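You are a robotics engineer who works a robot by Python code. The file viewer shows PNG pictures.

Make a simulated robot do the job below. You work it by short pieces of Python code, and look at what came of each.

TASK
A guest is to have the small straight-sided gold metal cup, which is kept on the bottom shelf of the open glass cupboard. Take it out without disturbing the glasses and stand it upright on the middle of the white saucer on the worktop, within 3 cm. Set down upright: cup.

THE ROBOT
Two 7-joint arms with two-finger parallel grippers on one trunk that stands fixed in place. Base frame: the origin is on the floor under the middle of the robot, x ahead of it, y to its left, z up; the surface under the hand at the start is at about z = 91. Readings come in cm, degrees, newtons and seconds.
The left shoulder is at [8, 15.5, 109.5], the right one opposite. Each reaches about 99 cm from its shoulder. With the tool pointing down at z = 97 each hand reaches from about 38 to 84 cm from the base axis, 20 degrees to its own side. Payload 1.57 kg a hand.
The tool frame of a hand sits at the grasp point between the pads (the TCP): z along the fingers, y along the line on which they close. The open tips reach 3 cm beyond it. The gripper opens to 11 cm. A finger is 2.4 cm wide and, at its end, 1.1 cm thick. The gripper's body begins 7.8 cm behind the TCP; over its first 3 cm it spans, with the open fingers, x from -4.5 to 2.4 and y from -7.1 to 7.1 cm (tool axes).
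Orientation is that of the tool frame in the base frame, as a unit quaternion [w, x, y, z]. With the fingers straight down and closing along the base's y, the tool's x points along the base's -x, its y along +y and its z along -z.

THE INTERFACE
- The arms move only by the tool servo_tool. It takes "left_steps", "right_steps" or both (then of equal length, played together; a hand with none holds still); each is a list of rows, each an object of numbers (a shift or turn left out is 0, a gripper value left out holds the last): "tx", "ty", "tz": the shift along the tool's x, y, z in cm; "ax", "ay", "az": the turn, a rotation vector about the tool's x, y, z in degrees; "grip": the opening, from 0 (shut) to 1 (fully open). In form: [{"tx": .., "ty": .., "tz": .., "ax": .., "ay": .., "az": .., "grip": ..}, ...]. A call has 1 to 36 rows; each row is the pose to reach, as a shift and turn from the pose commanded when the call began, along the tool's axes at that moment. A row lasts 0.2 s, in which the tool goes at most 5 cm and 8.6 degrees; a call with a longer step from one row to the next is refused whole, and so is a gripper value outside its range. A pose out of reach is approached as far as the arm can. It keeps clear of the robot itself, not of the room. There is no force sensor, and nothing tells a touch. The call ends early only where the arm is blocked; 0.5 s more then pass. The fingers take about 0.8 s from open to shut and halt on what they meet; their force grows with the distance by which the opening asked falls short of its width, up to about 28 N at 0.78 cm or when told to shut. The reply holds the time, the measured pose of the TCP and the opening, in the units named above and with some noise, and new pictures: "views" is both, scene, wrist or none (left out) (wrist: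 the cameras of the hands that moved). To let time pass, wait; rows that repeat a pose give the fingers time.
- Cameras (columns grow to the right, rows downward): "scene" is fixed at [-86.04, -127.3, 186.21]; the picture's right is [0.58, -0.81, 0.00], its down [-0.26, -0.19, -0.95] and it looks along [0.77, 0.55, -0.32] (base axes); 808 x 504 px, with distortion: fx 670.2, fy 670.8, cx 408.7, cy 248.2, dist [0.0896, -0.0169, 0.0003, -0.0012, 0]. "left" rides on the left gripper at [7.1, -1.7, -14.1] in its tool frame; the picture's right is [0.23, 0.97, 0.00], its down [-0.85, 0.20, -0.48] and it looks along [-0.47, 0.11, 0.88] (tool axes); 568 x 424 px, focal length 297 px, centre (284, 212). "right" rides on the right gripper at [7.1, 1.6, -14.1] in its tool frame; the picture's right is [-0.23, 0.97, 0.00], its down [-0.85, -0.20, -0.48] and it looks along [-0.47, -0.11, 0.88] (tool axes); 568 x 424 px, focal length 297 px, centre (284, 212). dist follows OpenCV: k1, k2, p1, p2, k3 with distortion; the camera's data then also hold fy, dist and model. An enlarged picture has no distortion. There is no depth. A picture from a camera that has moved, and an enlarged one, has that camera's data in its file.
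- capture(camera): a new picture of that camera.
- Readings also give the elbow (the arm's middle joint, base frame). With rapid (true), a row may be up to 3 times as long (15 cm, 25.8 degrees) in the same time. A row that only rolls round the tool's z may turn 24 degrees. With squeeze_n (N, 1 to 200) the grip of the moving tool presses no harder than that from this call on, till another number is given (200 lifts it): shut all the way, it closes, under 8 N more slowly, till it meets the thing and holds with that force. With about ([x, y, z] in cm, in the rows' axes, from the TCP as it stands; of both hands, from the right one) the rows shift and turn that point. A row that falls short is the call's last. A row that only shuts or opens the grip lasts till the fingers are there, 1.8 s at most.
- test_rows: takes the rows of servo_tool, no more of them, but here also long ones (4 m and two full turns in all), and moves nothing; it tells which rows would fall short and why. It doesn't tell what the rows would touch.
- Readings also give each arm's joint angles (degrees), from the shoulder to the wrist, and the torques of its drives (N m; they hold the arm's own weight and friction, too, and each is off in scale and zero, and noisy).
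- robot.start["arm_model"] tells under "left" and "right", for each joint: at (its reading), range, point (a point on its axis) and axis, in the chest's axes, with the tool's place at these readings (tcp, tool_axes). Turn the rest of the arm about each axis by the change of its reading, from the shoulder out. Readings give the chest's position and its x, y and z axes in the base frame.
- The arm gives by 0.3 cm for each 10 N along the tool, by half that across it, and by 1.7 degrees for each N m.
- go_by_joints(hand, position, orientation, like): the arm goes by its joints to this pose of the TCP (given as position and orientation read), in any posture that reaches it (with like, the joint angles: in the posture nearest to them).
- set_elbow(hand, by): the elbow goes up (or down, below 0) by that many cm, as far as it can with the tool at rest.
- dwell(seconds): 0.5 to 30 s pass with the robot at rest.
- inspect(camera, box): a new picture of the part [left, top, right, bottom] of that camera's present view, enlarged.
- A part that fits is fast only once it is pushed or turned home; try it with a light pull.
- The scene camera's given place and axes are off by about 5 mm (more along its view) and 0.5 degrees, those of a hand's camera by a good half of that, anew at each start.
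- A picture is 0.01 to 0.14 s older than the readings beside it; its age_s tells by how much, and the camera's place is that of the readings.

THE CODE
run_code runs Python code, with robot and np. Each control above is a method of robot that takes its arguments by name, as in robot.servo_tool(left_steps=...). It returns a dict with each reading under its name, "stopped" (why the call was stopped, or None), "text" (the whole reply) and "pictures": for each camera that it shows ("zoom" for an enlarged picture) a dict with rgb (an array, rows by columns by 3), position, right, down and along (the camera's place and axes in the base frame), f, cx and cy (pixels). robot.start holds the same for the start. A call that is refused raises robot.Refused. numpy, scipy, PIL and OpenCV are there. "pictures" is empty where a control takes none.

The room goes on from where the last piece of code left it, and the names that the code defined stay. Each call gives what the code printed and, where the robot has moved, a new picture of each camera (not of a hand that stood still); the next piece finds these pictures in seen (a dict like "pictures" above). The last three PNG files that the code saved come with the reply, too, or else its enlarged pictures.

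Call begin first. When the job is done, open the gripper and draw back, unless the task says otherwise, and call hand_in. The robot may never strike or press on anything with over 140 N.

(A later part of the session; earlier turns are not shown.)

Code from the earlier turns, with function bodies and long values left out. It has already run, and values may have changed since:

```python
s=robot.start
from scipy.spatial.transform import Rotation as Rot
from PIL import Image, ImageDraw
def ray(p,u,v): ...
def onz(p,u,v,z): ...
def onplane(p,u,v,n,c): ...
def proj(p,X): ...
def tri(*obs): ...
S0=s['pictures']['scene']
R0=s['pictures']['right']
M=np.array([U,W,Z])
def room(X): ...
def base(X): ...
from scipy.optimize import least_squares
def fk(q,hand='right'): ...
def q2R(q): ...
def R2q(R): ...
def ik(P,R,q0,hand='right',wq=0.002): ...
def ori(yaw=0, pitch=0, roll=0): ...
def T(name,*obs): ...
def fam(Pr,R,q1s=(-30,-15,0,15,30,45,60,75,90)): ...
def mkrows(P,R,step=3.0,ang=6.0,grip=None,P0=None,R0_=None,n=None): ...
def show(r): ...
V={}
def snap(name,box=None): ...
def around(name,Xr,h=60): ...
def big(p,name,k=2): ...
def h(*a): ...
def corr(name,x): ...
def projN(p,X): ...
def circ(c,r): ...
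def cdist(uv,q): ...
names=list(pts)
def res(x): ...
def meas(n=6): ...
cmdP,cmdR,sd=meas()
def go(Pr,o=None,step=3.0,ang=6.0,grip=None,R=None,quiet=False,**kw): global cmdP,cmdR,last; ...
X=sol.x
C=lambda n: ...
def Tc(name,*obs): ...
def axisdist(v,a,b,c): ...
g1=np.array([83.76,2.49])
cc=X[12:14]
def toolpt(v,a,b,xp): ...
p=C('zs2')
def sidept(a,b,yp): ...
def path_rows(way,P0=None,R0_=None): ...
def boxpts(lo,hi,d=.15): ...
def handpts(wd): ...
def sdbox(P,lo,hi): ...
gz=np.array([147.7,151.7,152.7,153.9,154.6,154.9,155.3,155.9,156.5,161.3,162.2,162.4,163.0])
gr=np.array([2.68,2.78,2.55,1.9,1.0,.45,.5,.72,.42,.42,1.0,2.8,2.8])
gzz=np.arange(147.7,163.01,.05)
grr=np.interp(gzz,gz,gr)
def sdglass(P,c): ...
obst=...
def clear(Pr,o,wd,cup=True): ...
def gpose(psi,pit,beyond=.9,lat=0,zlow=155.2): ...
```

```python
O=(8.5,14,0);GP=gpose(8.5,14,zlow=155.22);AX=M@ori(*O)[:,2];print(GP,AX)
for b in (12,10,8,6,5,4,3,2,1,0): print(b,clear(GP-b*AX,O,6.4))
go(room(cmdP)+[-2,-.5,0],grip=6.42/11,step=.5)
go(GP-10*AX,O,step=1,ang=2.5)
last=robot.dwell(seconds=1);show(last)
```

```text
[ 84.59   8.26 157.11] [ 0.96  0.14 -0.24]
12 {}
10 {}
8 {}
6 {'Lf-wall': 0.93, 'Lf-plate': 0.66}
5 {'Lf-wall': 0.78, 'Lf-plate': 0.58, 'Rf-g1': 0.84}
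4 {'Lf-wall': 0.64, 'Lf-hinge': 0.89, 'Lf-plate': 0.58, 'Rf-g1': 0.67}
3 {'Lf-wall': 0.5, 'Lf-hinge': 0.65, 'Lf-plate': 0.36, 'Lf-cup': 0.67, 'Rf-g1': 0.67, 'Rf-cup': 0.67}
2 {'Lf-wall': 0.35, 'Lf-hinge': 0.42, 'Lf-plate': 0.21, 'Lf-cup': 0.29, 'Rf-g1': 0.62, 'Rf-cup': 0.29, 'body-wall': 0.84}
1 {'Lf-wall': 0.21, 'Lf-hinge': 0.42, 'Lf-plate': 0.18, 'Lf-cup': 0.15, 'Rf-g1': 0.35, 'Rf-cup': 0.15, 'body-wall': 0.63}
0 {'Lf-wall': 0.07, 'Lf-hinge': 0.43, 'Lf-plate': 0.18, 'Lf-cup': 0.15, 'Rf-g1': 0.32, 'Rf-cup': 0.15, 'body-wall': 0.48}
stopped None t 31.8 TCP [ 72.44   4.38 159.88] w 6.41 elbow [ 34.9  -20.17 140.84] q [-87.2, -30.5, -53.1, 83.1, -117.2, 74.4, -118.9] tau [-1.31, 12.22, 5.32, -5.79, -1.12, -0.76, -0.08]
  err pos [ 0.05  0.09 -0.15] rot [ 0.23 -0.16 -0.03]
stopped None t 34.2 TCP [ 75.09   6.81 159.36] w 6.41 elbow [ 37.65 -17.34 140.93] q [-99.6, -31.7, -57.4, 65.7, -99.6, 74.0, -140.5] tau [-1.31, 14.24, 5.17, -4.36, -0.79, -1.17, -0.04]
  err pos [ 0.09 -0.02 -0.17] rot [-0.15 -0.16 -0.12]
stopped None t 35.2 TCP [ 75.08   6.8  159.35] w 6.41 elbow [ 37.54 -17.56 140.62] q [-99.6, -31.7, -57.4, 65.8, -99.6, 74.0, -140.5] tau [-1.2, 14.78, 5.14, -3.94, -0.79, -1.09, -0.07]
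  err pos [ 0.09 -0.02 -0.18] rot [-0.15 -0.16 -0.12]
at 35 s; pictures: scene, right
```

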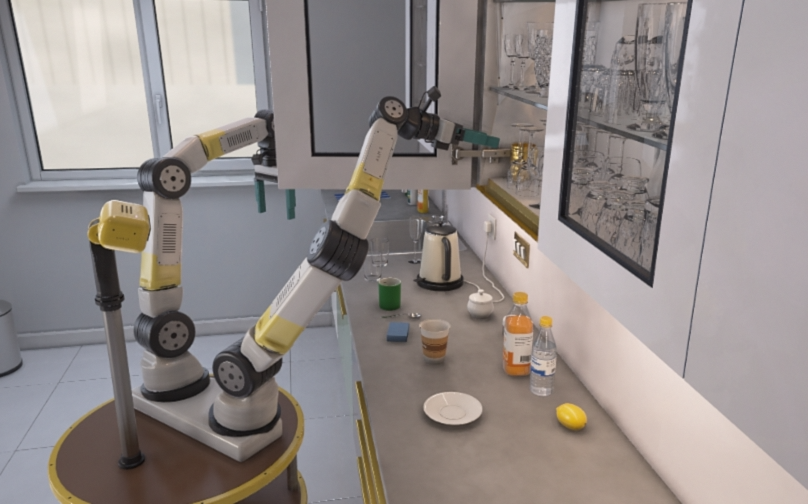

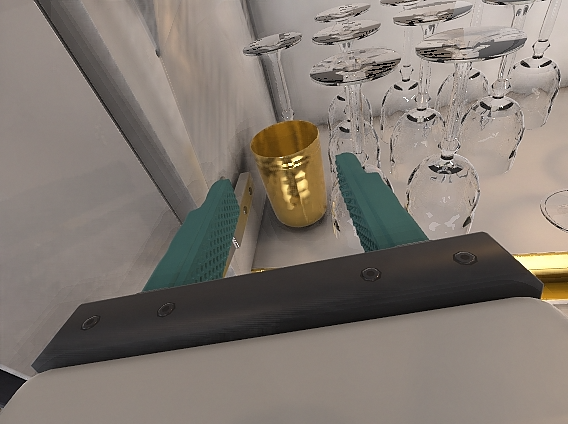

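```python
def overlay(name,fn,r=None):
    r=r or last
    p=C(name);im=Image.fromarray(p['rgb']).resize((1136,848),Image.LANCZOS);d=ImageDraw.Draw(im)
    def line(Pb,col):
        uv=(projN(p,np.array(Pb))+.5)*2-.5;d.line([tuple(q) for q in uv],fill=col,width=1)
    def cross(Pb,col):
        u,v=(projN(p,np.array(Pb))+.5)*2-.5;d.line([u-6,v,u+6,v],fill=col);d.line([u,v-6,u,v+6],fill=col)
    line(circ(X[12:15],X[15]),'red');line(circ([*g1,162.8],2.8),'red');line(circ([*g1,155.9],.72),'red');line(circ([*g1,147.7],2.68),'red')
    for i,n in enumerate(names): cross(base(X[16+3*i:19+3*i]),'red')
    line([base([79.4,13.06,147.8]),base([100,13.06,147.8])],'blue')
    P=np.array(r['right_position']);R=q2R(r['right_orientation']);a=r['right_width']/2
    for sg in (-1,1):
        line([P+R@[x,sg*y,z] for x,y,z in [(1.2,a,-6),(1.2,a,3),(-1.2,a,3),(-1.2,a,-6)]],'yellow')
        line([P+R@[x,sg*y,z] for x,y,z in [(1.2,a,3),(1.2,a+1.1,3),(1.2,a+1.1,-.6),(1.2,a+1.5,-.6),(1.2,a+1.5,-6)]],'yellow')
    im.save(fn+'.png')
GP2=GP+[-.08,0,.15]
go(GP2-6*AX,O,step=.5)
last=robot.dwell(seconds=.5);show(last)
snap('g',[170,70,400,242]);overlay('g','g')
```

```text
stopped None t 37.3 TCP [ 78.79   7.38 158.71] w 6.41 elbow [ 39.74 -15.15 140.02] q [-106.5, -33.1, -64.0, 60.1, -101.2, 71.4, -143.3] tau [-0.95, 16.82, 5.29, -3.24, -0.8, -1.2, 0.04]
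  err pos [ 0.03 -0.02 -0.  ] rot [-0.15 -0.16 -0.12]
stopped None t 37.8 TCP [ 78.77   7.4  158.73] w 6.41 elbow [ 39.74 -15.15 140.02] q [-106.5, -33.1, -63.9, 60.1, -101.2, 71.4, -143.3] tau [-1.54, 16.58, 5.17, -3.25, -0.74, -1.07, -0.05]
  err pos [ 0.02 -0.    0.02] rot [-0.15 -0.16 -0.12]
at 38 s; pictures: scene, right, g.png
```

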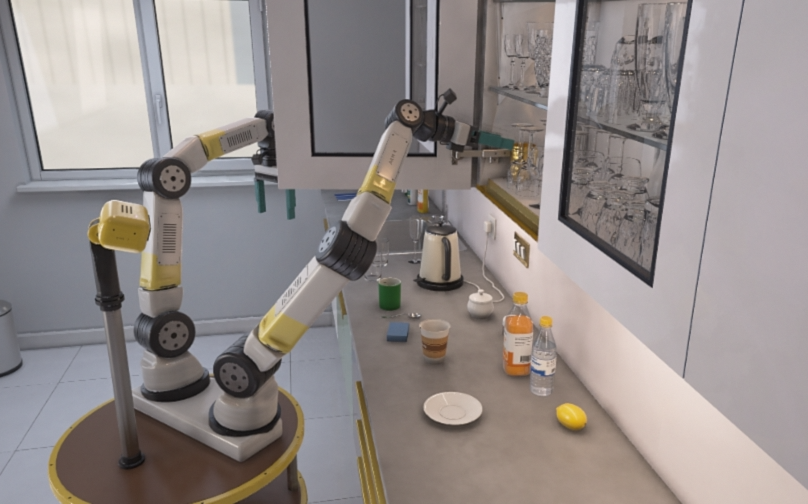

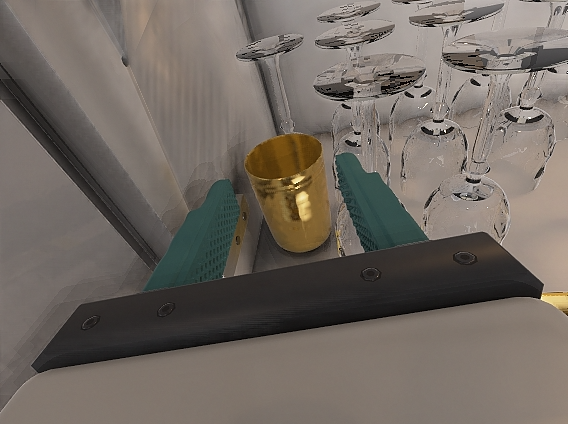

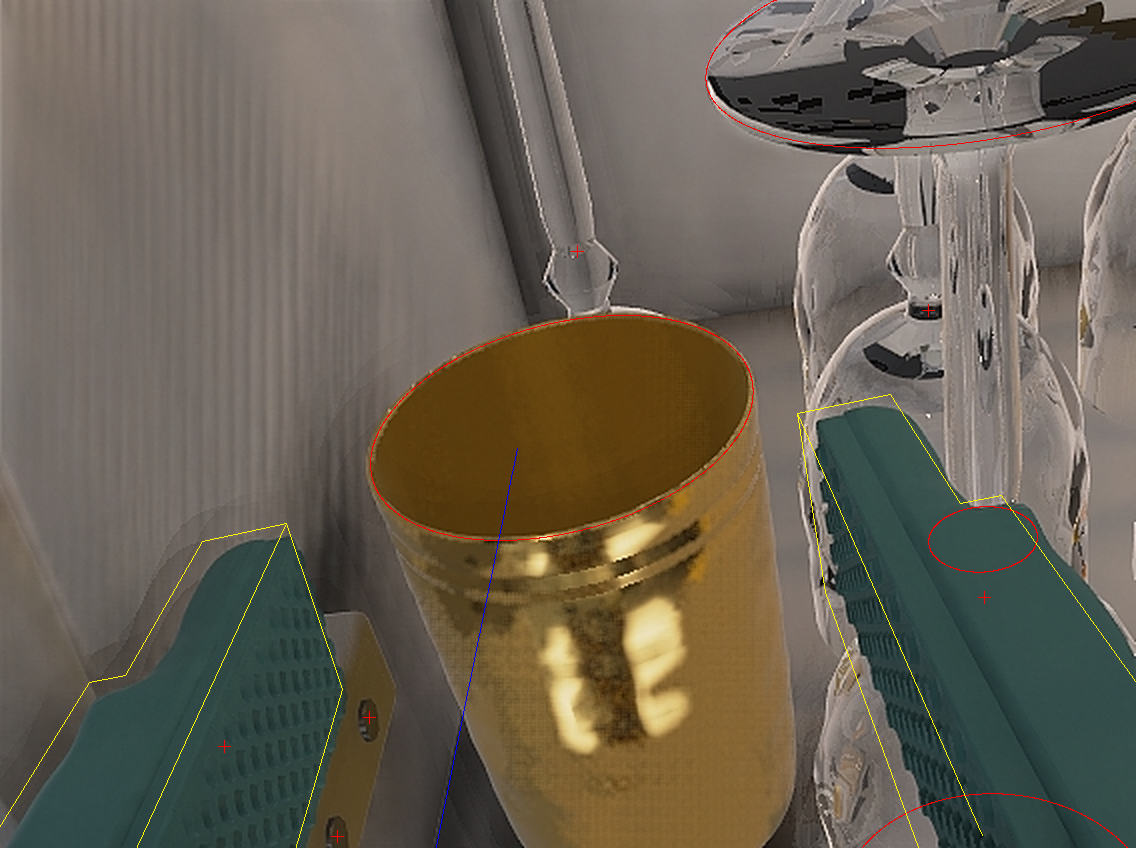

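```python
def toolpt2(v,a,b,xp,r=None):
    r=r or last
    P=np.array(r['right_position']);R=q2R(r['right_orientation'])
    o,d=ray(C(v),a,b);o=R.T@(o-P);d=R.T@d;return o+d*(xp-o[0])/d[0]
P=np.array(last['right_position']);R=q2R(last['right_orientation'])
print('cam in tool',R.T@(V['g']['position']-P),R.T@V['g']['along'],R.T@V['g']['right'])
print('cam in tool f',cmdR.T@V['g']['along'])
for q in [(283,540),(240,545),(92,702),(818,423),(875,406),(1025,505)]: print(q,toolpt2('g',*h(*q),1.2))
for q in [(343,690),(830,590)]: print(q,toolpt2('g',*h(*q),-1.2))
snap('gl',[130,165,290,285]);snap('gr',[300,140,460,260]);overlay('gl','gl');overlay('gr','gr')
```

```text
cam in tool [  7.15   1.84 -14.17] [-0.47 -0.11  0.88] [-0.23  0.97  0.  ]
cam in tool f [-0.47 -0.11  0.88]
(283, 540) [ 1.2  -3.15  2.45]
(240, 545) [ 1.2  -3.73  2.6 ]
(92, 702) [ 1.2  -4.52 -1.09]
(818, 423) [1.2  3.38 2.54]
(875, 406) [1.2  4.07 2.7 ]
(1025, 505) [ 1.2   4.84 -0.94]
(343, 690) [-1.2  -3.2   2.99]
(830, 590) [-1.2   3.27  3.06]
at 38 s; pictures: gl.png, gr.png
```

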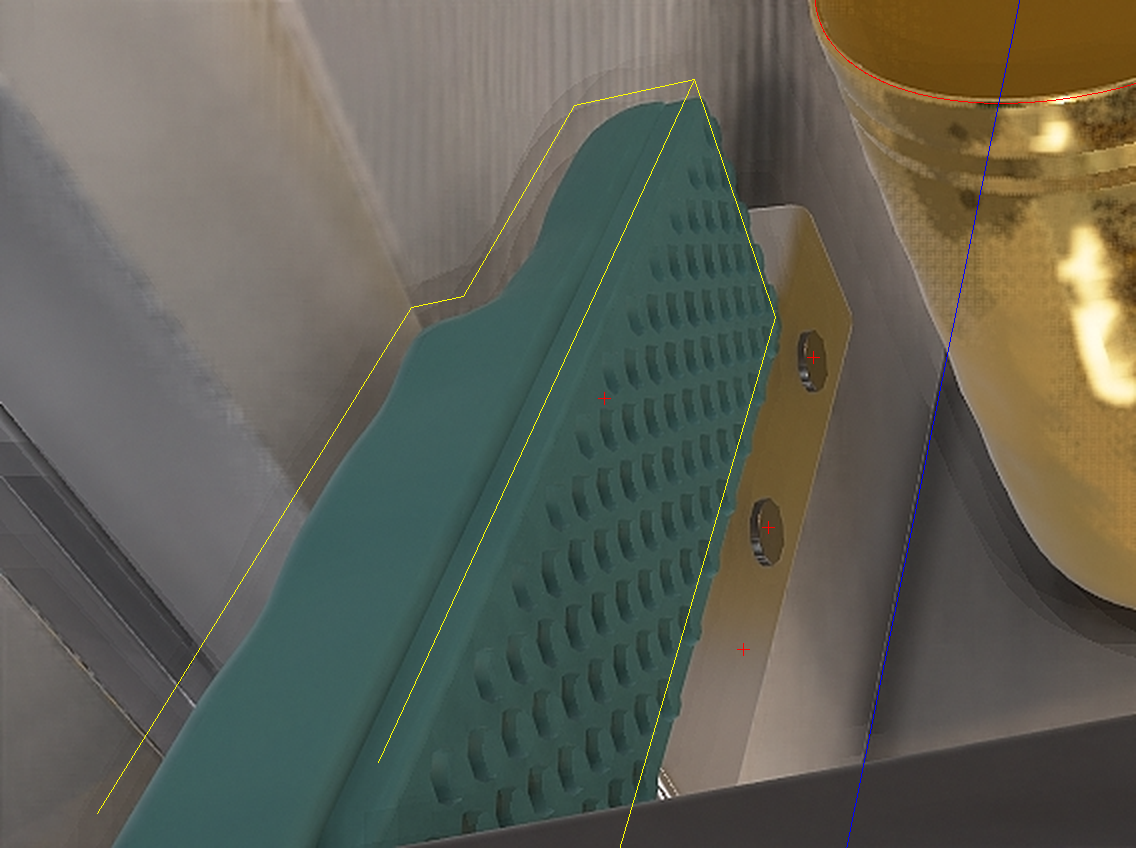

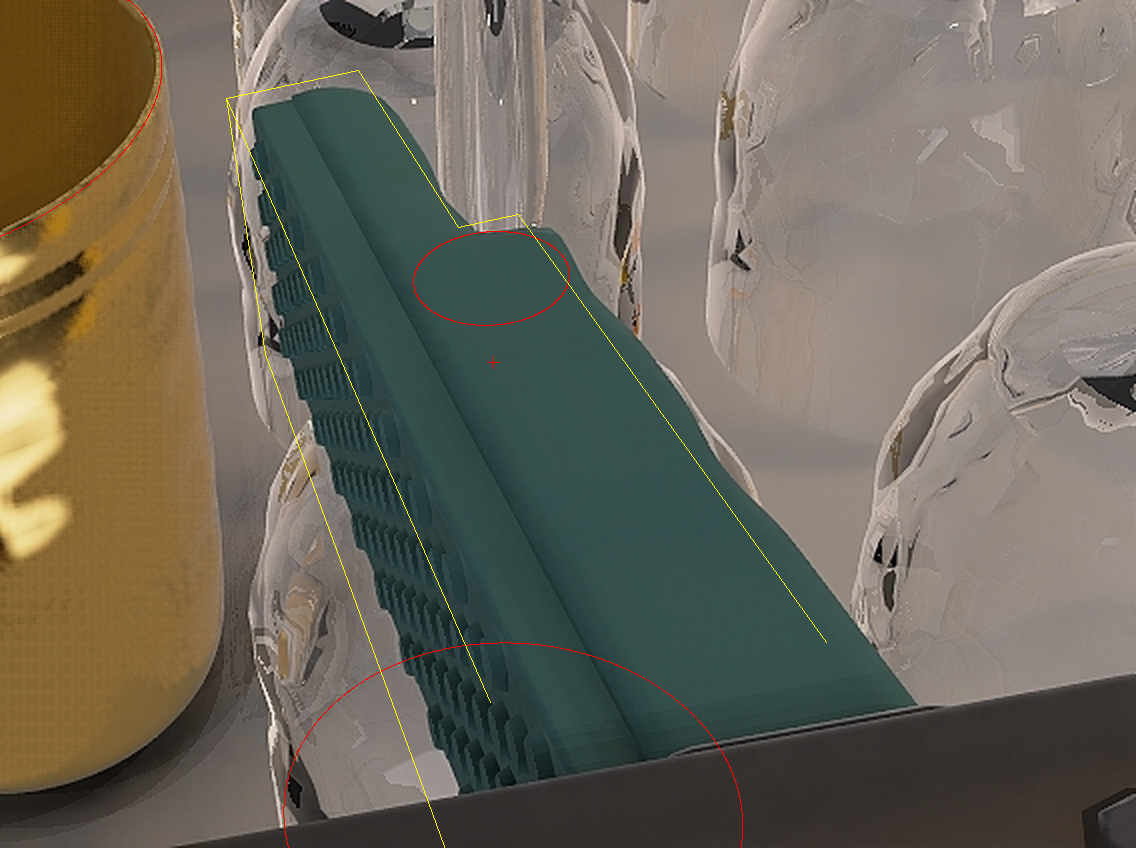

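```python
rr=np.array([-0.23,0.97,0.0]);aa=np.array([-0.47,-0.11,0.88])
Bs=[];ts=[]
def chk(tag,r,p):
    P=np.array(r['right_position']);R=q2R(r['right_orientation'])
    B=R.T@np.array([p['right'],p['down'],p['along']]).T;t=R.T@(p['position']-P);Bs.append(B);ts.append(t)
    print(tag,t,np.round(B[:,2],4).tolist(),room(P),room(p['position']))
chk('start',s,R0);chk('g',last,V['g']);chk('gl',last,V['gl'])
for i in range(3):
    r=robot.dwell(seconds=.5);c=robot.capture(camera='right');chk(i,r,c['pictures']['right'])
print(c['text'],c.keys())
r=robot.servo_tool(right_steps=[{'tx':0}],views='wrist');chk('servo',r,r['pictures']['right'])
r=robot.servo_tool(right_steps=[{'tx':0}],views='wrist');chk('servo',r,r['pictures']['right'])
print(room(fk(r['right_joint angles'])[0]))
```

```text
start [  7.2    1.82 -14.2 ] [-0.4671, -0.107, 0.8778] [ 45.88 -19.89 133.99] [ 39.51 -23.65 148.2 ]
g [  7.15   1.84 -14.17] [-0.4663, -0.11, 0.8777] [ 78.77   7.4  158.73] [ 67.17   3.85 169.13]
gl [  7.15   1.84 -14.17] [-0.4663, -0.11, 0.8777] [ 78.77   7.4  158.73] [ 67.17   3.85 169.13]
0 [  7.15   1.84 -14.17] [-0.4663, -0.11, 0.8777] [ 78.77   7.4  158.73] [ 67.17   3.85 169.13]
1 [  7.15   1.84 -14.17] [-0.4664, -0.11, 0.8776] [ 78.77   7.4  158.73] [ 67.17   3.85 169.13]
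2 [  7.15   1.84 -14.17] [-0.4664, -0.11, 0.8776] [ 78.77   7.4  158.73] [ 67.17   3.85 169.13]
taken dict_keys(['stopped', 'text', 'taken', 'pictures'])
servo [  7.15   1.84 -14.17] [-0.4664, -0.11, 0.8776] [ 78.77   7.4  158.73] [ 67.17   3.85 169.13]
servo [  7.15   1.84 -14.17] [-0.4664, -0.11, 0.8776] [ 78.77   7.4  158.73] [ 67.17   3.85 169.13]
[ 78.46   7.06 158.93]
at 40 s; pictures: scene
```

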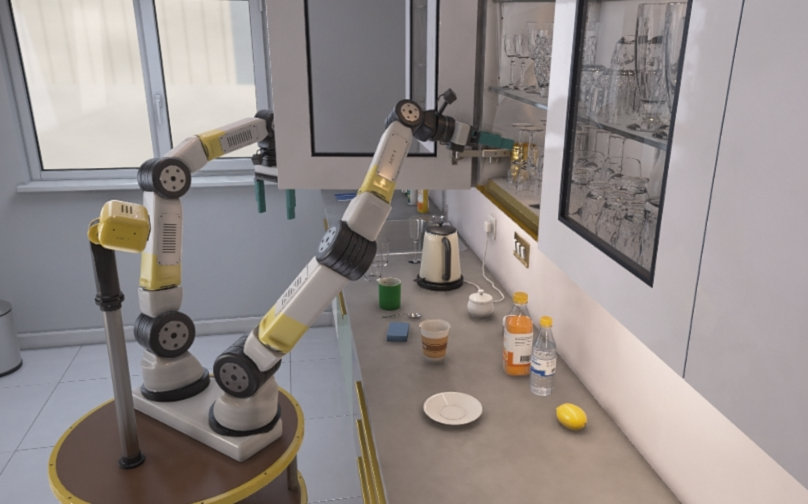

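```python
a_=np.array([-0.4665,-0.1085,0.8778]);a_/=np.linalg.norm(a_)
r_=np.array([a_[1],-a_[0],0]);r_/=np.linalg.norm(r_);B0=np.array([r_,np.cross(a_,r_),a_]).T;t0=np.array([7.1,1.65,-14.1]);print(B0.T)
def campose(p):
    R=np.array([p['right'],p['down'],p['along']]).T@B0.T
    R=Rot.from_matrix(R).as_matrix();return p['position']-R@t0,R
def tp(v,a,b,xp):
    P,R=campose(V[v]);o,d=ray(C(v),*h(a,b));o=R.T@(o-P);d=R.T@d;return o+d*(xp-o[0])/d[0]
for (vl,ql),(vr,qr),xp in [(('fl',(846,86)),('fr',(143,86)),1.2),(('fl',(606,262)),('fr',(418,166)),1.2),(('fl',(270,678)),('fr',(825,487)),1.2),(('fl',(912,245)),('fr',(153,267)),-1.2),
   (('gl',(700,97)),('gr',(253,108)),1.2),(('gl',(420,333)),('gr',(552,230)),1.2),(('gl',(115,845)),('gr',(912,703)),1.2),(('gl',(778,325)),('gr',(272,335)),-1.2)]:
    a,b=tp(vl,*ql,xp),tp(vr,*qr,xp);print(a,b,'mid',round((a[1]+b[1])/2,3))
P,R=campose(V['g']);print('pose from camera',room(P),'planned',GP-6*AX,'diff in tool axes',R.T@(P-base(GP-6*AX)),np.degrees(Rot.from_matrix(ori(*O).T@R).as_rotvec()))
print('cup centre in tool',R.T@(base(X[12:15])-P),'knob',R.T@(base([*g1,155.9])-P))
```

```text
[[-0.23  0.97  0.  ]
 [-0.86 -0.2  -0.48]
 [-0.47 -0.11  0.88]]
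[ 1.2  -5.35  2.39] [1.2  5.44 2.57] mid 0.045
[ 1.2  -6.83 -1.12] [ 1.2   6.9  -1.02] mid 0.039
[ 1.2  -6.83 -6.57] [ 1.2  6.9 -6.5] mid 0.036
[-1.2  -5.51  2.81] [-1.2   5.48  3.01] mid -0.015
[ 1.2  -3.19  2.48] [1.2  3.2  2.55] mid 0.004
[ 1.2  -4.61 -1.09] [ 1.2   4.64 -1.01] mid 0.013
[ 1.2  -4.62 -6.25] [ 1.2   4.65 -6.54] mid 0.019
[-1.2  -3.29  2.82] [-1.2   3.15  3.34] mid -0.07
pose from camera [ 78.74   7.22 158.8 ] planned [ 78.83   7.4  158.56] diff in tool axes [ 0.2   0.16 -0.18] [-0.03 -0.14 -0.16]
cup centre in tool [ 0.15 -0.16  8.17] knob [-1.78  5.42  4.85]
at 40 s; pictures: none, as the robot has not moved
```

```python
def true():
    p=robot.capture(camera='right')['pictures']['right'];P,R=campose(p);return room(P),R
bias=np.zeros(3)
def upd():
    global bias
    Pt,R=true();bias=room(cmdP)-Pt;return Pt,R
def report(target):
    Pt,R=upd();print('true',Pt,'target',target,'diff tool',R.T@base(Pt-target),'rot',np.degrees(Rot.from_matrix(cmdR.T@R).as_rotvec()),'cup in tool',R.T@base(X[12:15]-Pt))
    return Pt,R
def overlay(name,fn,wd=None):
    p=C(name);im=Image.fromarray(p['rgb']).resize((1136,848),Image.LANCZOS);d=ImageDraw.Draw(im)
    def line(Pb,col):
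        uv=(projN(p,np.array(Pb))+.5)*2-.5;d.line([tuple(q) for q in uv],fill=col,width=1)
    def cross(Pb,col):
        u,v=(projN(p,np.array(Pb))+.5)*2-.5;d.line([u-6,v,u+6,v],fill=col);d.line([u,v-6,u,v+6],fill=col)
    line(circ(X[12:15],X[15]),'red');line(circ([*g1,162.8],2.8),'red');line(circ([*g1,155.9],.72),'red');line(circ([*g1,147.7],2.68),'red')
    for i,n in enumerate(names): cross(base(X[16+3*i:19+3*i]),'red')
    line([base([79.4,13.06,147.8]),base([100,13.06,147.8])],'blue')
    im.save(fn+'.png')
upd();print(bias)
go(GP-5.5*AX+bias,O,step=.3,quiet=True);robot.dwell(seconds=.5);report(GP-5.5*AX)
go(GP-3*AX+bias,O,step=.3);robot.dwell(seconds=.5);report(GP-3*AX)
snap('h',[190,70,430,250]);overlay('h','h')
r=robot.inspect(camera='scene',box=[470,115,560,195]);Image.fromarray(r['pictures']['zoom']['rgb']).save('side.png')
```

```text
[ 0.02  0.18 -0.08]
true [ 79.37   7.45 158.48] target [ 79.31   7.47 158.44] diff tool [0.05 0.03 0.04] rot [-0.08 -0.11 -0.05] cup in tool [ 0.3  -0.04  7.45]
stopped None t 43.6 TCP [ 81.85   7.87 157.59] w 6.41 elbow [ 40.75 -13.84 139.31] q [-111.6, -34.4, -69.1, 56.2, -102.2, 69.1, -144.8] tau [-1.13, 18.14, 5.37, -3.01, -0.73, -1.2, 0.04]
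  err pos [ 0.17 -0.15 -0.13] rot [-0.15 -0.16 -0.12]
true [ 81.79   8.01 157.75] target [ 81.71   7.83 157.84] diff tool [-0.05 -0.17  0.12] rot [-0.09 -0.1  -0.13] cup in tool [0.39 0.16 4.87]
at 44 s; pictures: scene, right, h.png, side.png
```

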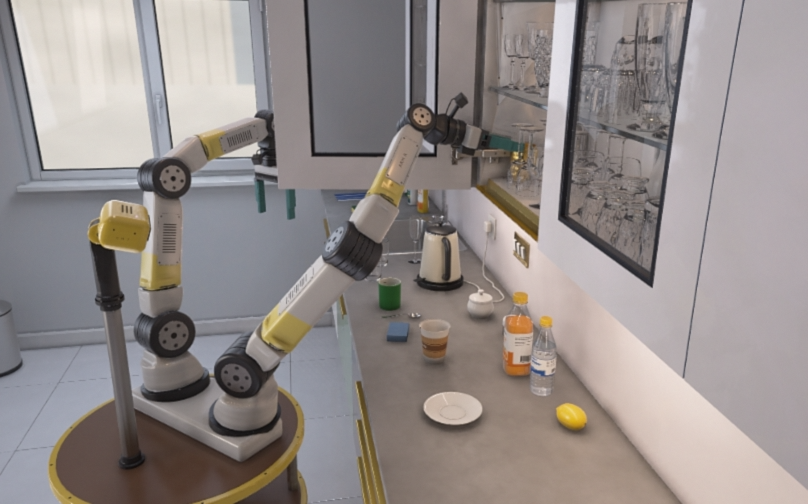

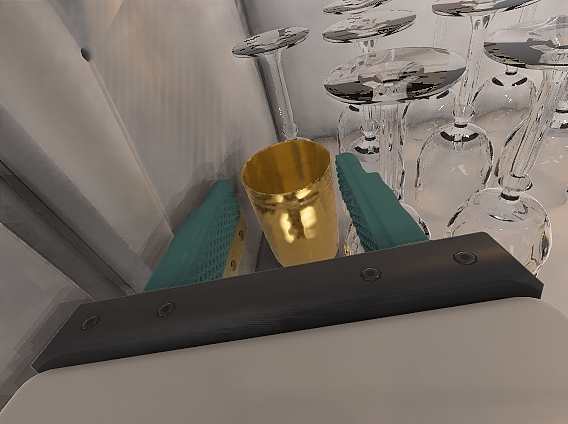

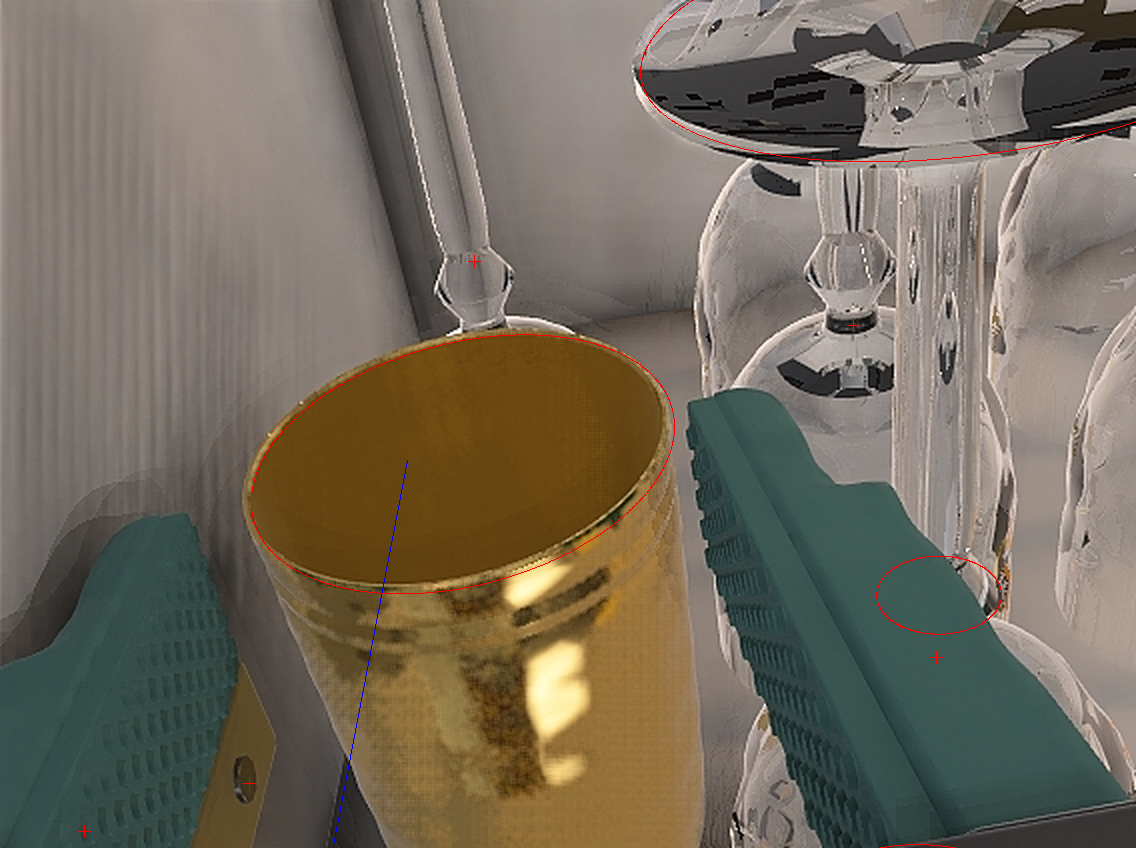

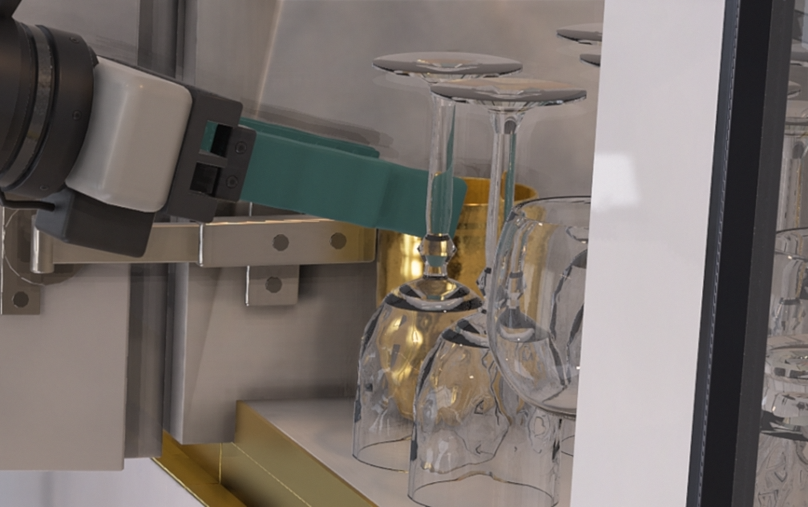

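```python
def rimfit(name,L):
    p=C(name);P,R=campose(V[name])
    f=lambda c:[cdist(projN(p,circ([c[0],c[1],X[14]],3.06)),np.array(h(*q))) for q in L]
    so=least_squares(f,X[12:14]);print('rim fit',so.x,so.fun,'in tool',R.T@(base([*so.x,X[14]])-P));return so.x
rimfit('h',[(243,505),(675,420),(520,328),(380,364),(380,593),(560,553),(300,405)])
YT=M@ori(*O)[:,1]
go(room(cmdP)+1.7*AX+0.07*YT,O,step=.25);robot.dwell(seconds=.5);report(GP-1.3*AX)
snap('i',[190,70,430,250]);overlay('i','i')
```

```text
rim fit [86.65  8.62] [-1.71 -1.7  -2.07  1.4  -0.66  0.14 -1.22] in tool [0.41 0.11 4.94]
stopped None t 45.8 TCP [ 83.42   8.15 157.26] w 6.41 elbow [ 41.82 -13.04 138.91] q [-114.5, -35.3, -71.6, 53.2, -102.7, 67.9, -146.4] tau [-1.62, 18.54, 5.24, -2.83, -0.67, -1.26, -0.05]
  err pos [ 0.1  -0.04 -0.05] rot [-0.06 -0.05 -0.18]
true [ 83.35   8.14 157.23] target [ 83.34   8.07 157.42] diff tool [-0.18 -0.07  0.06] rot [-0.13 -0.16 -0.1 ] cup in tool [0.52 0.06 3.23]
at 46 s; pictures: scene, right, i.png
```

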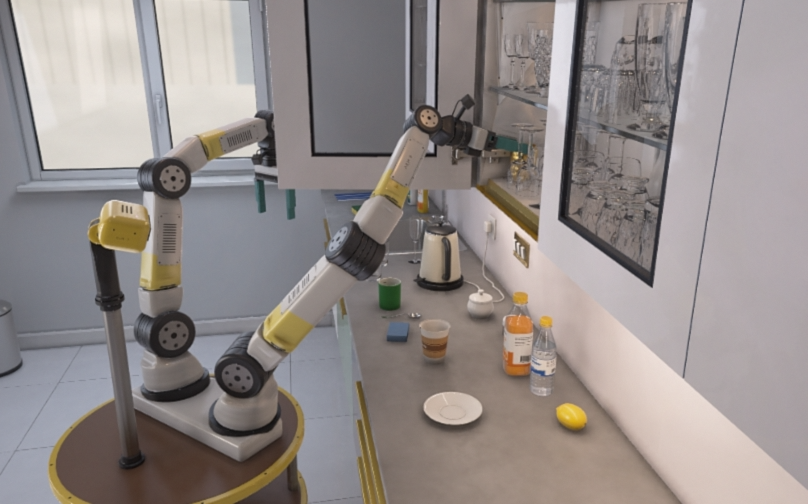

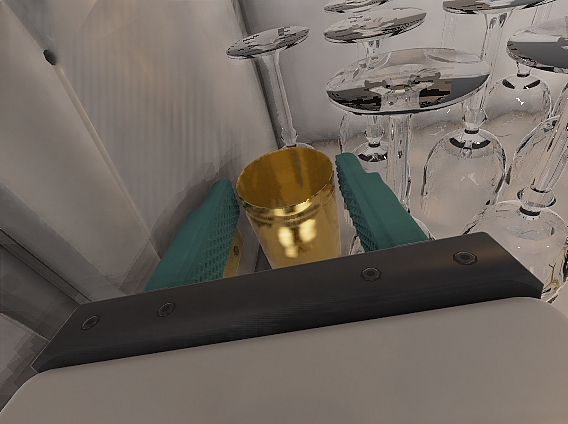

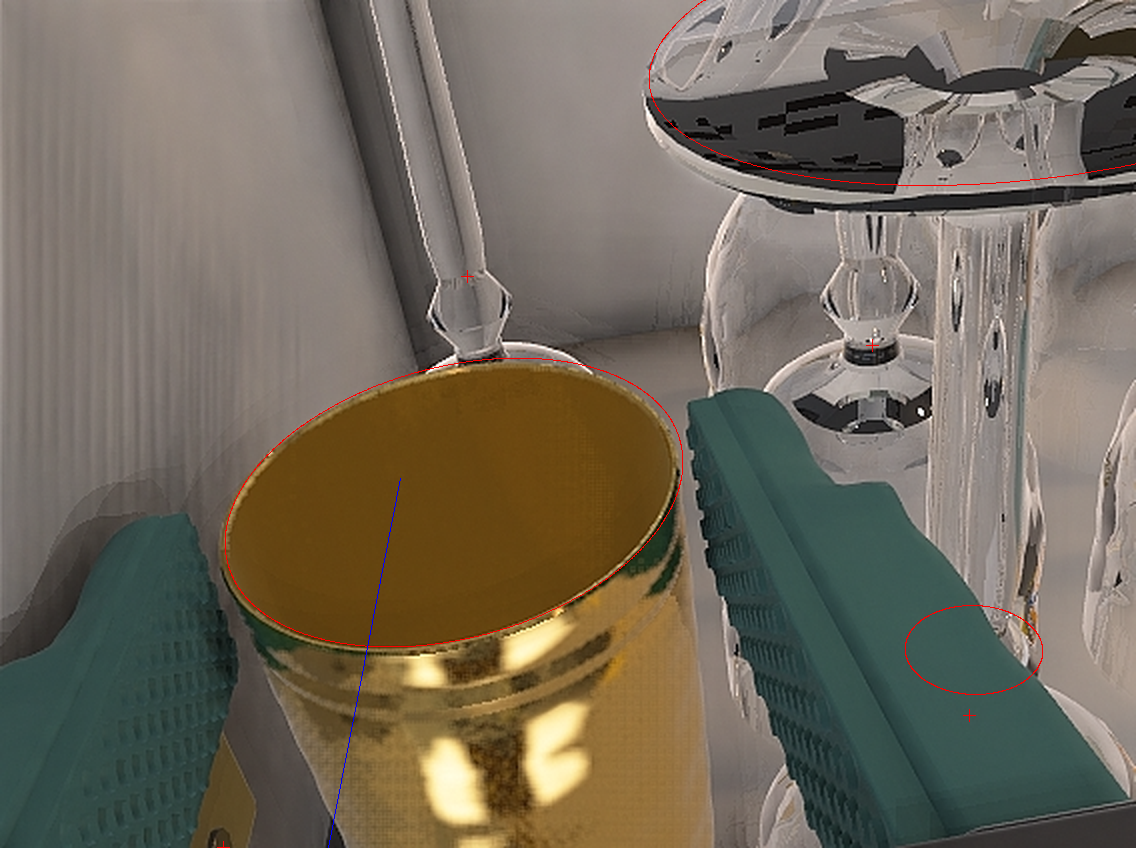

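```python
go(room(cmdP)+1.4*AX+0.02*YT,O,step=.2);robot.dwell(seconds=.5);report(GP)
snap('j',[190,70,430,250]);overlay('j','j')
r=robot.inspect(camera='scene',box=[470,115,560,195]);Image.fromarray(r['pictures']['zoom']['rgb']).save('side.png')
```

```text
stopped None t 48.2 TCP [ 84.74   8.43 156.89] w 6.41 elbow [ 42.67 -12.08 138.43] q [-117.1, -36.1, -73.6, 50.7, -103.2, 66.9, -147.6] tau [-1.66, 19.21, 5.24, -2.55, -0.76, -1.26, -0.03]
  err pos [ 0.08  0.05 -0.08] rot [-0.15 -0.16 -0.12]
true [ 84.78   8.31 156.81] target [ 84.59   8.26 157.11] diff tool [-0.25 -0.02  0.26] rot [-0.17  0.01 -0.05] cup in tool [0.57 0.02 1.73]
at 49 s; pictures: scene, right, j.png, side.png
```

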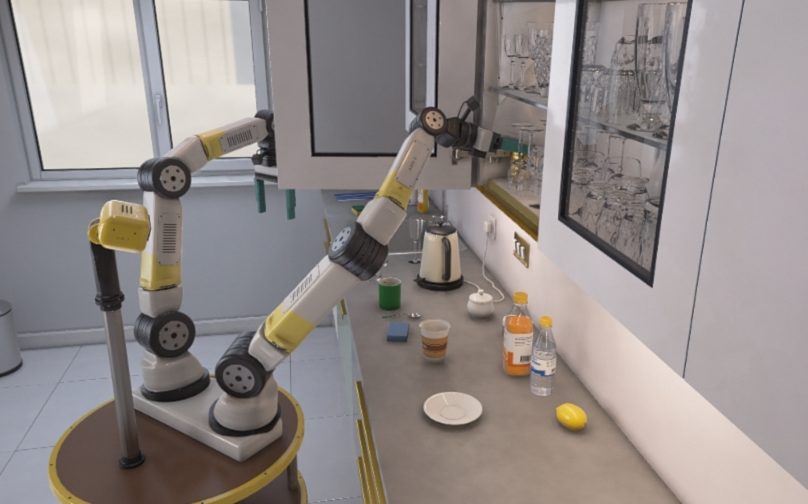

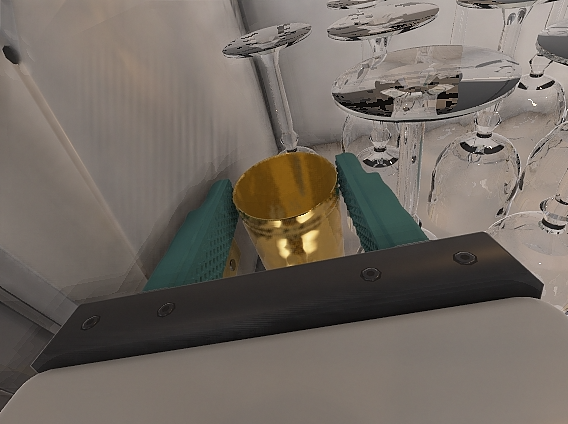

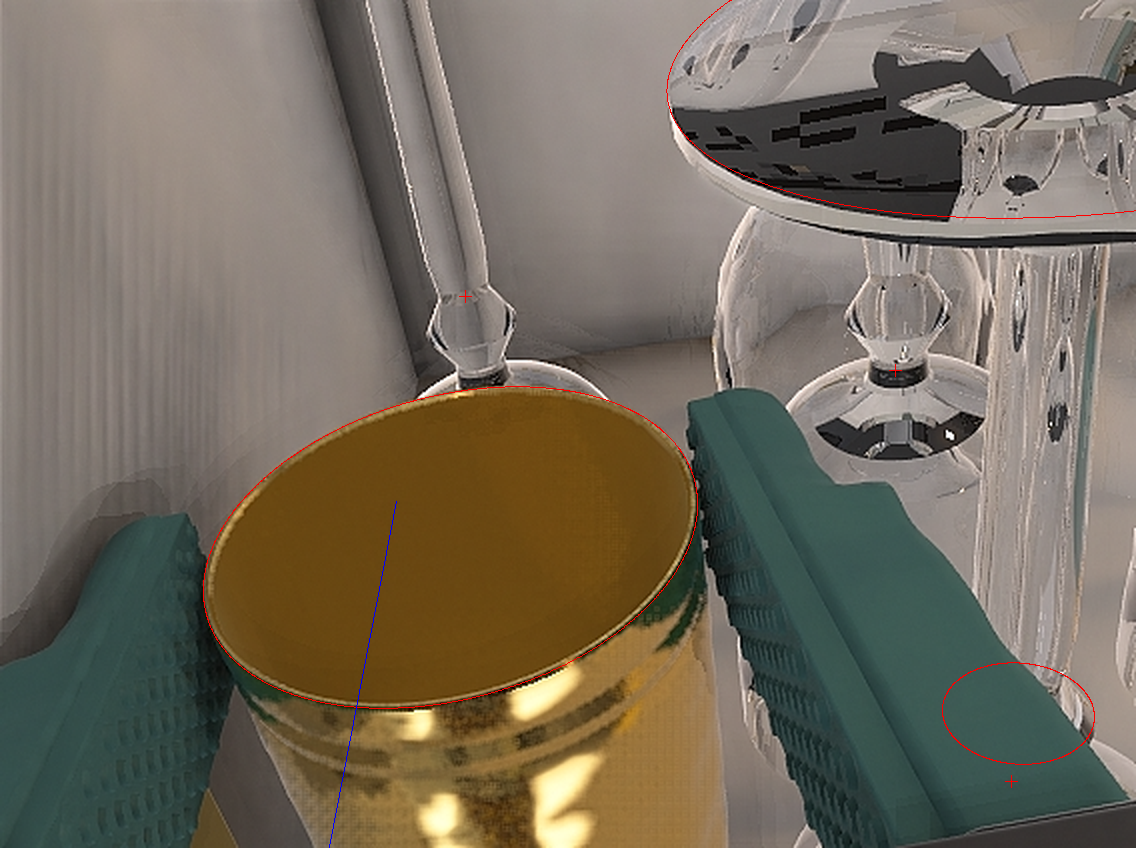

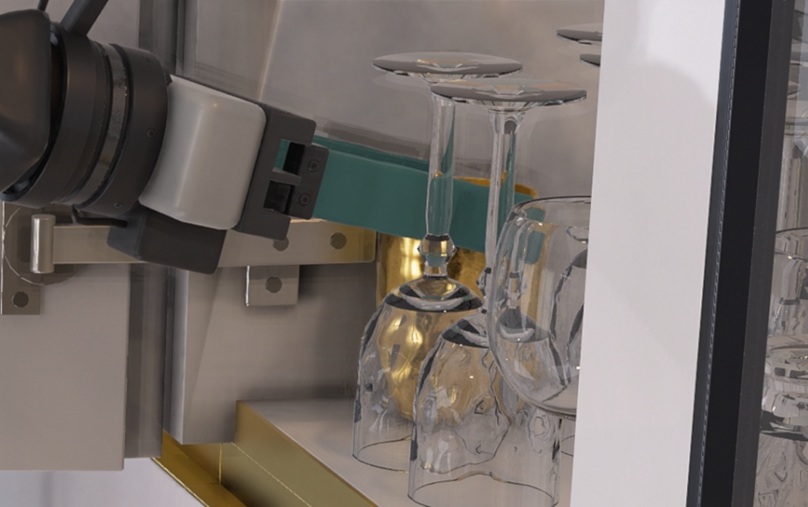

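```python
side0=r['pictures']['zoom']
last=robot.servo_tool(right_steps=[{'grip':0}]+[{}]*4,squeeze_n=20);show(last)
report(GP)
snap('k',[190,70,430,250]);overlay('k','k')
```

```text
stopped None t 50.7 TCP [ 84.73   8.37 156.89] w 5.86 elbow [ 42.67 -12.08 138.43] q [-117.2, -36.1, -73.6, 50.5, -103.1, 67.0, -147.8] tau [-1.79, 19.44, 4.71, -2.84, -0.74, -1.12, -0.06]
  err pos [ 0.07 -0.01 -0.08] rot [-0.07 -0.34 -0.1 ]
true [ 84.7    8.35 156.93] target [ 84.59   8.26 157.11] diff tool [-0.15 -0.08  0.16] rot [-0.01 -0.29 -0.14] cup in tool [0.49 0.08 1.83]
at 51 s; pictures: scene, right, k.png
```

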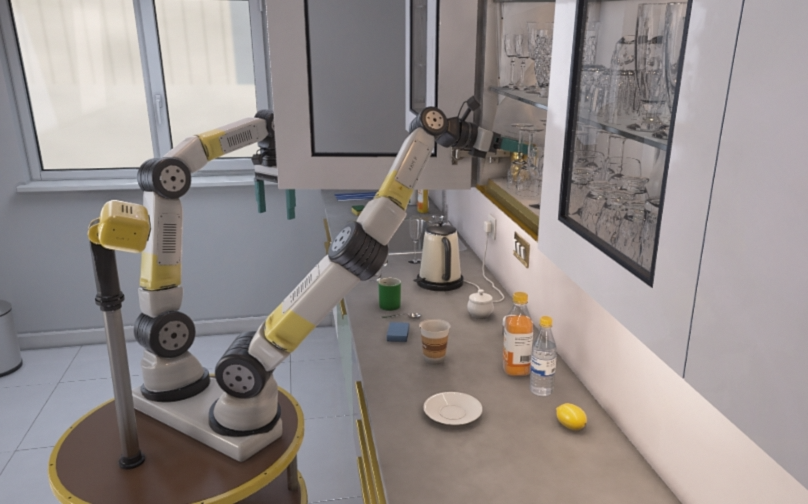

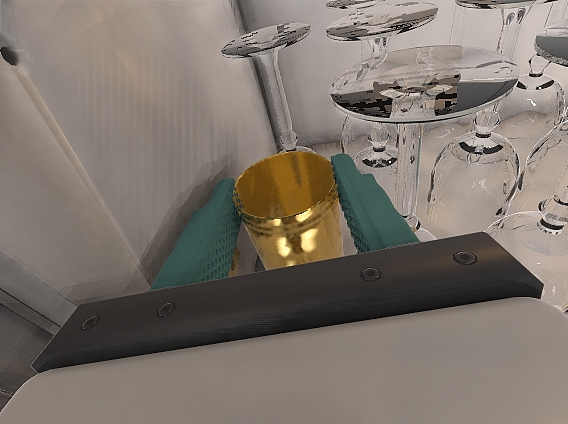

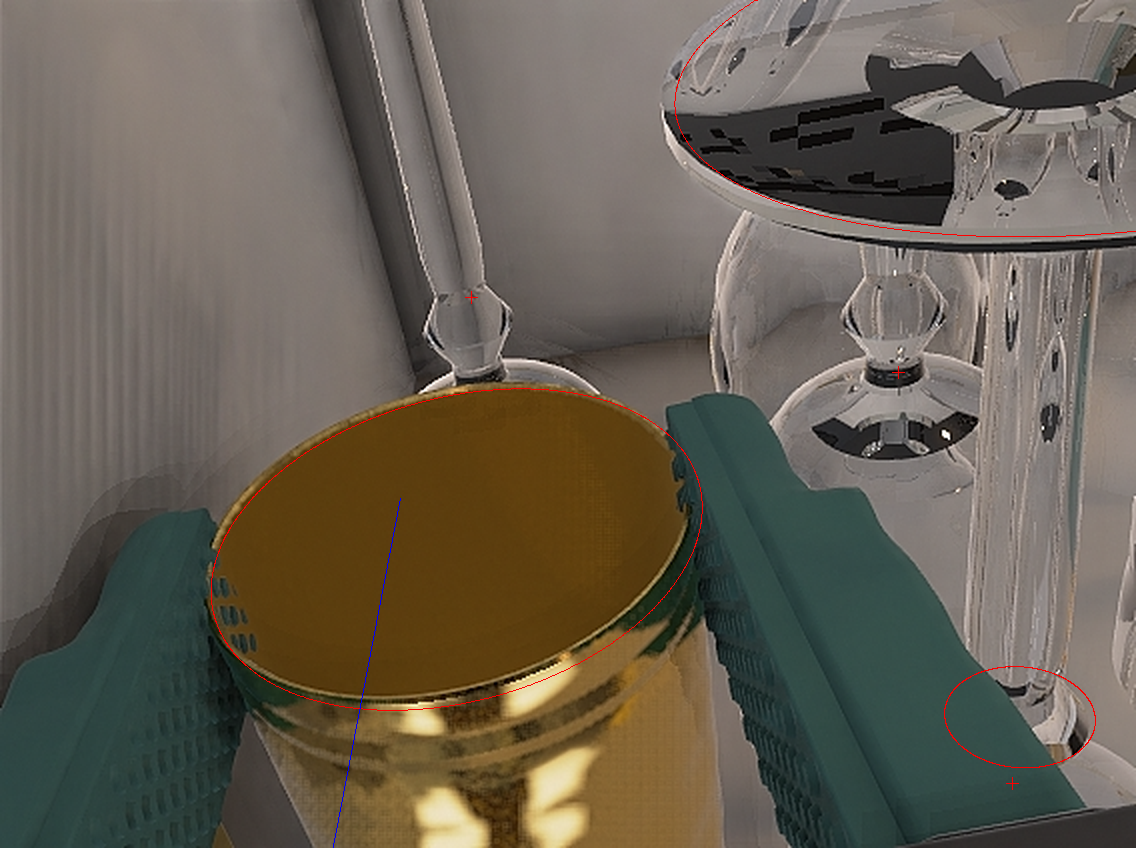

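```python
G0=np.array([84.7,8.33,156.9]);C0=room(cmdP).copy()
cz=np.arange(147.8,156.96,.15);cr=np.interp(cz,[147.8,148.4,149,151,154,157],[2.1,2.7,2.86,2.98,3.04,3.05]);ta=np.linspace(0,2*np.pi,120)
CUP=np.concatenate([np.stack([86.65+r_*np.cos(ta),8.6+r_*np.sin(ta),z+0*ta],-1) for z,r_ in zip(cz,cr)])
def clear2(d):
    out=clear(G0+d,O,5.9,cup=False)
    for k,f in obst.items():
        v=f(CUP+d).min()
        if v<1: out['cup-'+k]=round(float(v),2)
    return out
exitp=[(0,0,0),(0,-.1,2.1),(-1,-.15,2.4),(-2,-.2,2.7),(-3,-.2,3),(-4,-.22,3.2),(-5,-.3,3.4),(-6,-.5,3.5),(-7,-.9,3.5),(-8,-1.4,3.5),(-10,-2.5,3.5),(-14,-5,3)]
for d in exitp: print(d,clear2(np.array(d)))
print(robot.test_rows(right_steps=path_rows([(C0+d,O) for d in exitp[1:]]))['text'])
go(C0+exitp[1],O,step=.3);robot.dwell(seconds=.5);report(G0+exitp[1])
snap('l',[190,70,430,250]);big(V['l'],'l')
r=robot.inspect(camera='scene',box=[470,115,560,195]);Image.fromarray(r['pictures']['zoom']['rgb']).save('side.png')
```

```text
(0, 0, 0) {'Lf-wall': 0.24, 'Lf-hinge': 0.26, 'Lf-plate': 0.38, 'Rf-g1': 0.51, 'body-wall': 0.41, 'body-door': 0.95, 'cup-hinge': 0.81, 'cup-g1': 0.99}
(0, -0.1, 2.1) {'Lf-wall': 0.34, 'Rf-g1': 0.67, 'body-wall': 0.51, 'cup-hinge': 0.92, 'cup-g1': 0.99}
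(-1, -0.15, 2.4) {'Lf-wall': 0.39, 'Rf-g1': 0.77, 'body-wall': 0.56, 'cup-hinge': 0.52, 'cup-g1': 0.6}
(-2, -0.2, 2.7) {'Lf-wall': 0.44, 'Rf-g1': 0.96, 'body-wall': 0.69, 'cup-hinge': 0.39, 'cup-g1': 0.34}
(-3, -0.2, 3) {'Lf-wall': 0.44, 'Rf-g1': 0.93, 'cup-hinge': 0.39, 'cup-g1': 0.33}
(-4, -0.22, 3.2) {'Lf-wall': 0.46, 'Rf-g1': 0.99, 'cup-hinge': 0.42, 'cup-g1': 0.46}
(-5, -0.3, 3.4) {'Lf-wall': 0.54, 'cup-hinge': 0.5, 'cup-g1': 0.68}
(-6, -0.5, 3.5) {'Lf-wall': 0.74, 'cup-hinge': 0.71, 'cup-g1': 0.93}
(-7, -0.9, 3.5) {}
(-8, -1.4, 3.5) {}
(-10, -2.5, 3.5) {}
(-14, -5, 3) {}
every row is in reach
stopped None t 52.6 TCP [ 84.83   8.17 158.88] w 5.86 elbow [ 42.16  -9.54 139.29] q [-123.5, -35.0, -76.1, 41.9, -102.7, 68.0, -153.3] tau [-1.57, 20.76, 4.21, -1.81, -0.77, -1.63, -0.03]
  err pos [ 0.17 -0.11 -0.19] rot [-0.08 -0.49 -0.15]
true [ 84.84   8.07 159.01] target [ 84.7    8.23 159.  ] diff tool [0.04 0.18 0.11] rot [-0.21 -0.27 -0.12] cup in tool [-1.56 -0.24  2.24]
at 53 s; pictures: scene, right, l.png, side.png
```

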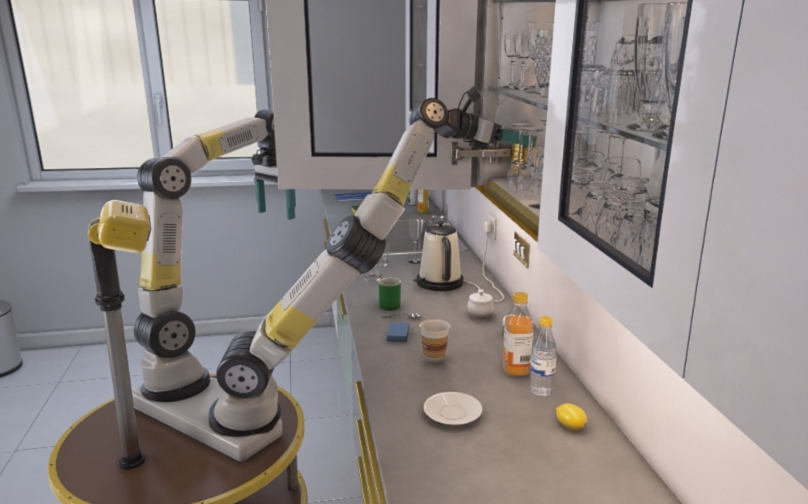

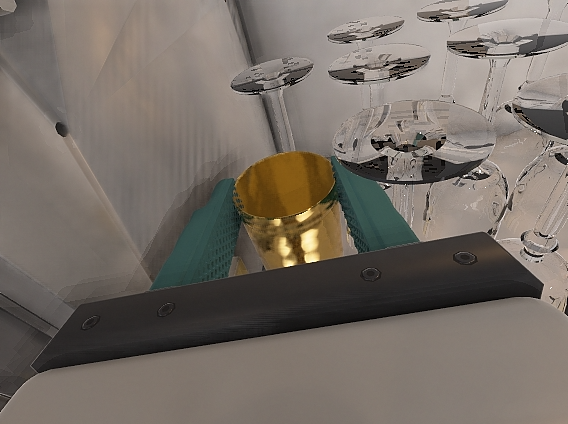

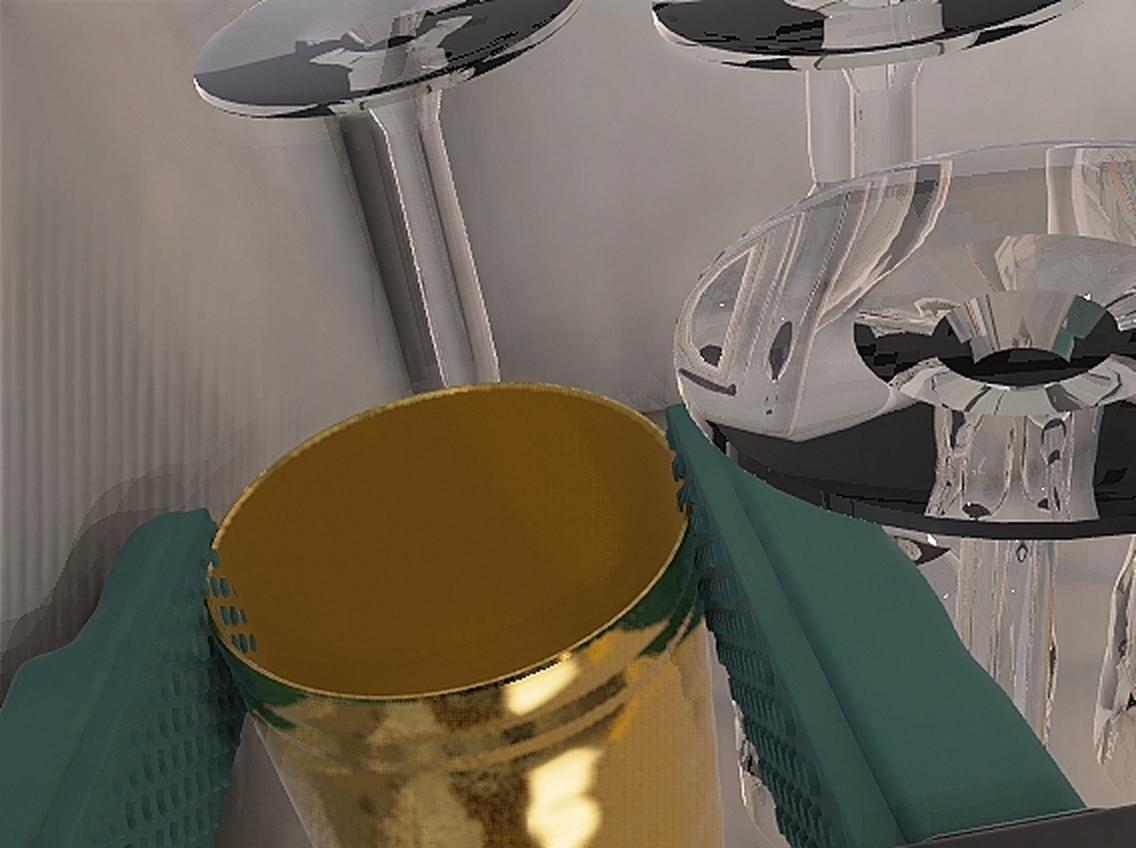

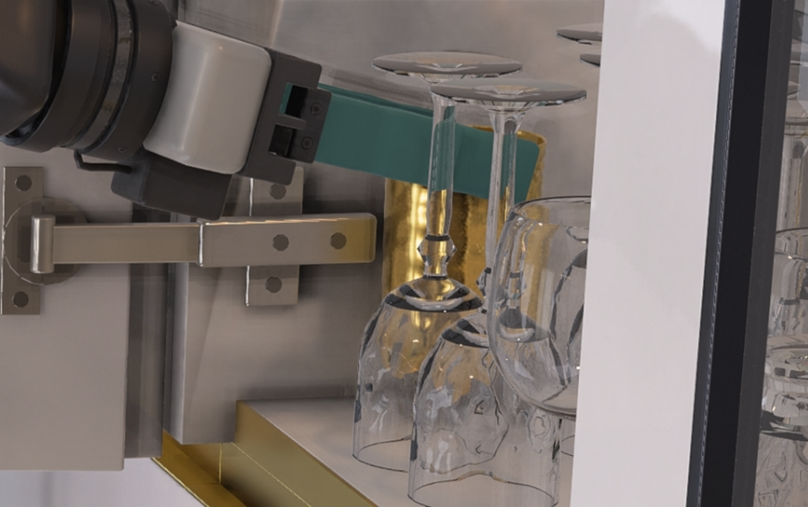

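```python
adj=np.array([0,.08,0])
for d in exitp[2:4]: go(C0+d+adj,O,step=.25,quiet=True)
robot.dwell(seconds=.5);report(G0+exitp[3])
snap('m',[190,70,430,250]);overlay('m','m')
r=robot.inspect(camera='scene',box=[470,115,560,195]);Image.fromarray(r['pictures']['zoom']['rgb']).save('side.png')
```

```text
true [ 82.81   8.06 159.65] target [ 82.7    8.13 159.6 ] diff tool [0.08 0.09 0.08] rot [-0.16 -0.2  -0.07] cup in tool [-1.69  0.05  4.35]
at 56 s; pictures: scene, right, m.png, side.png
```

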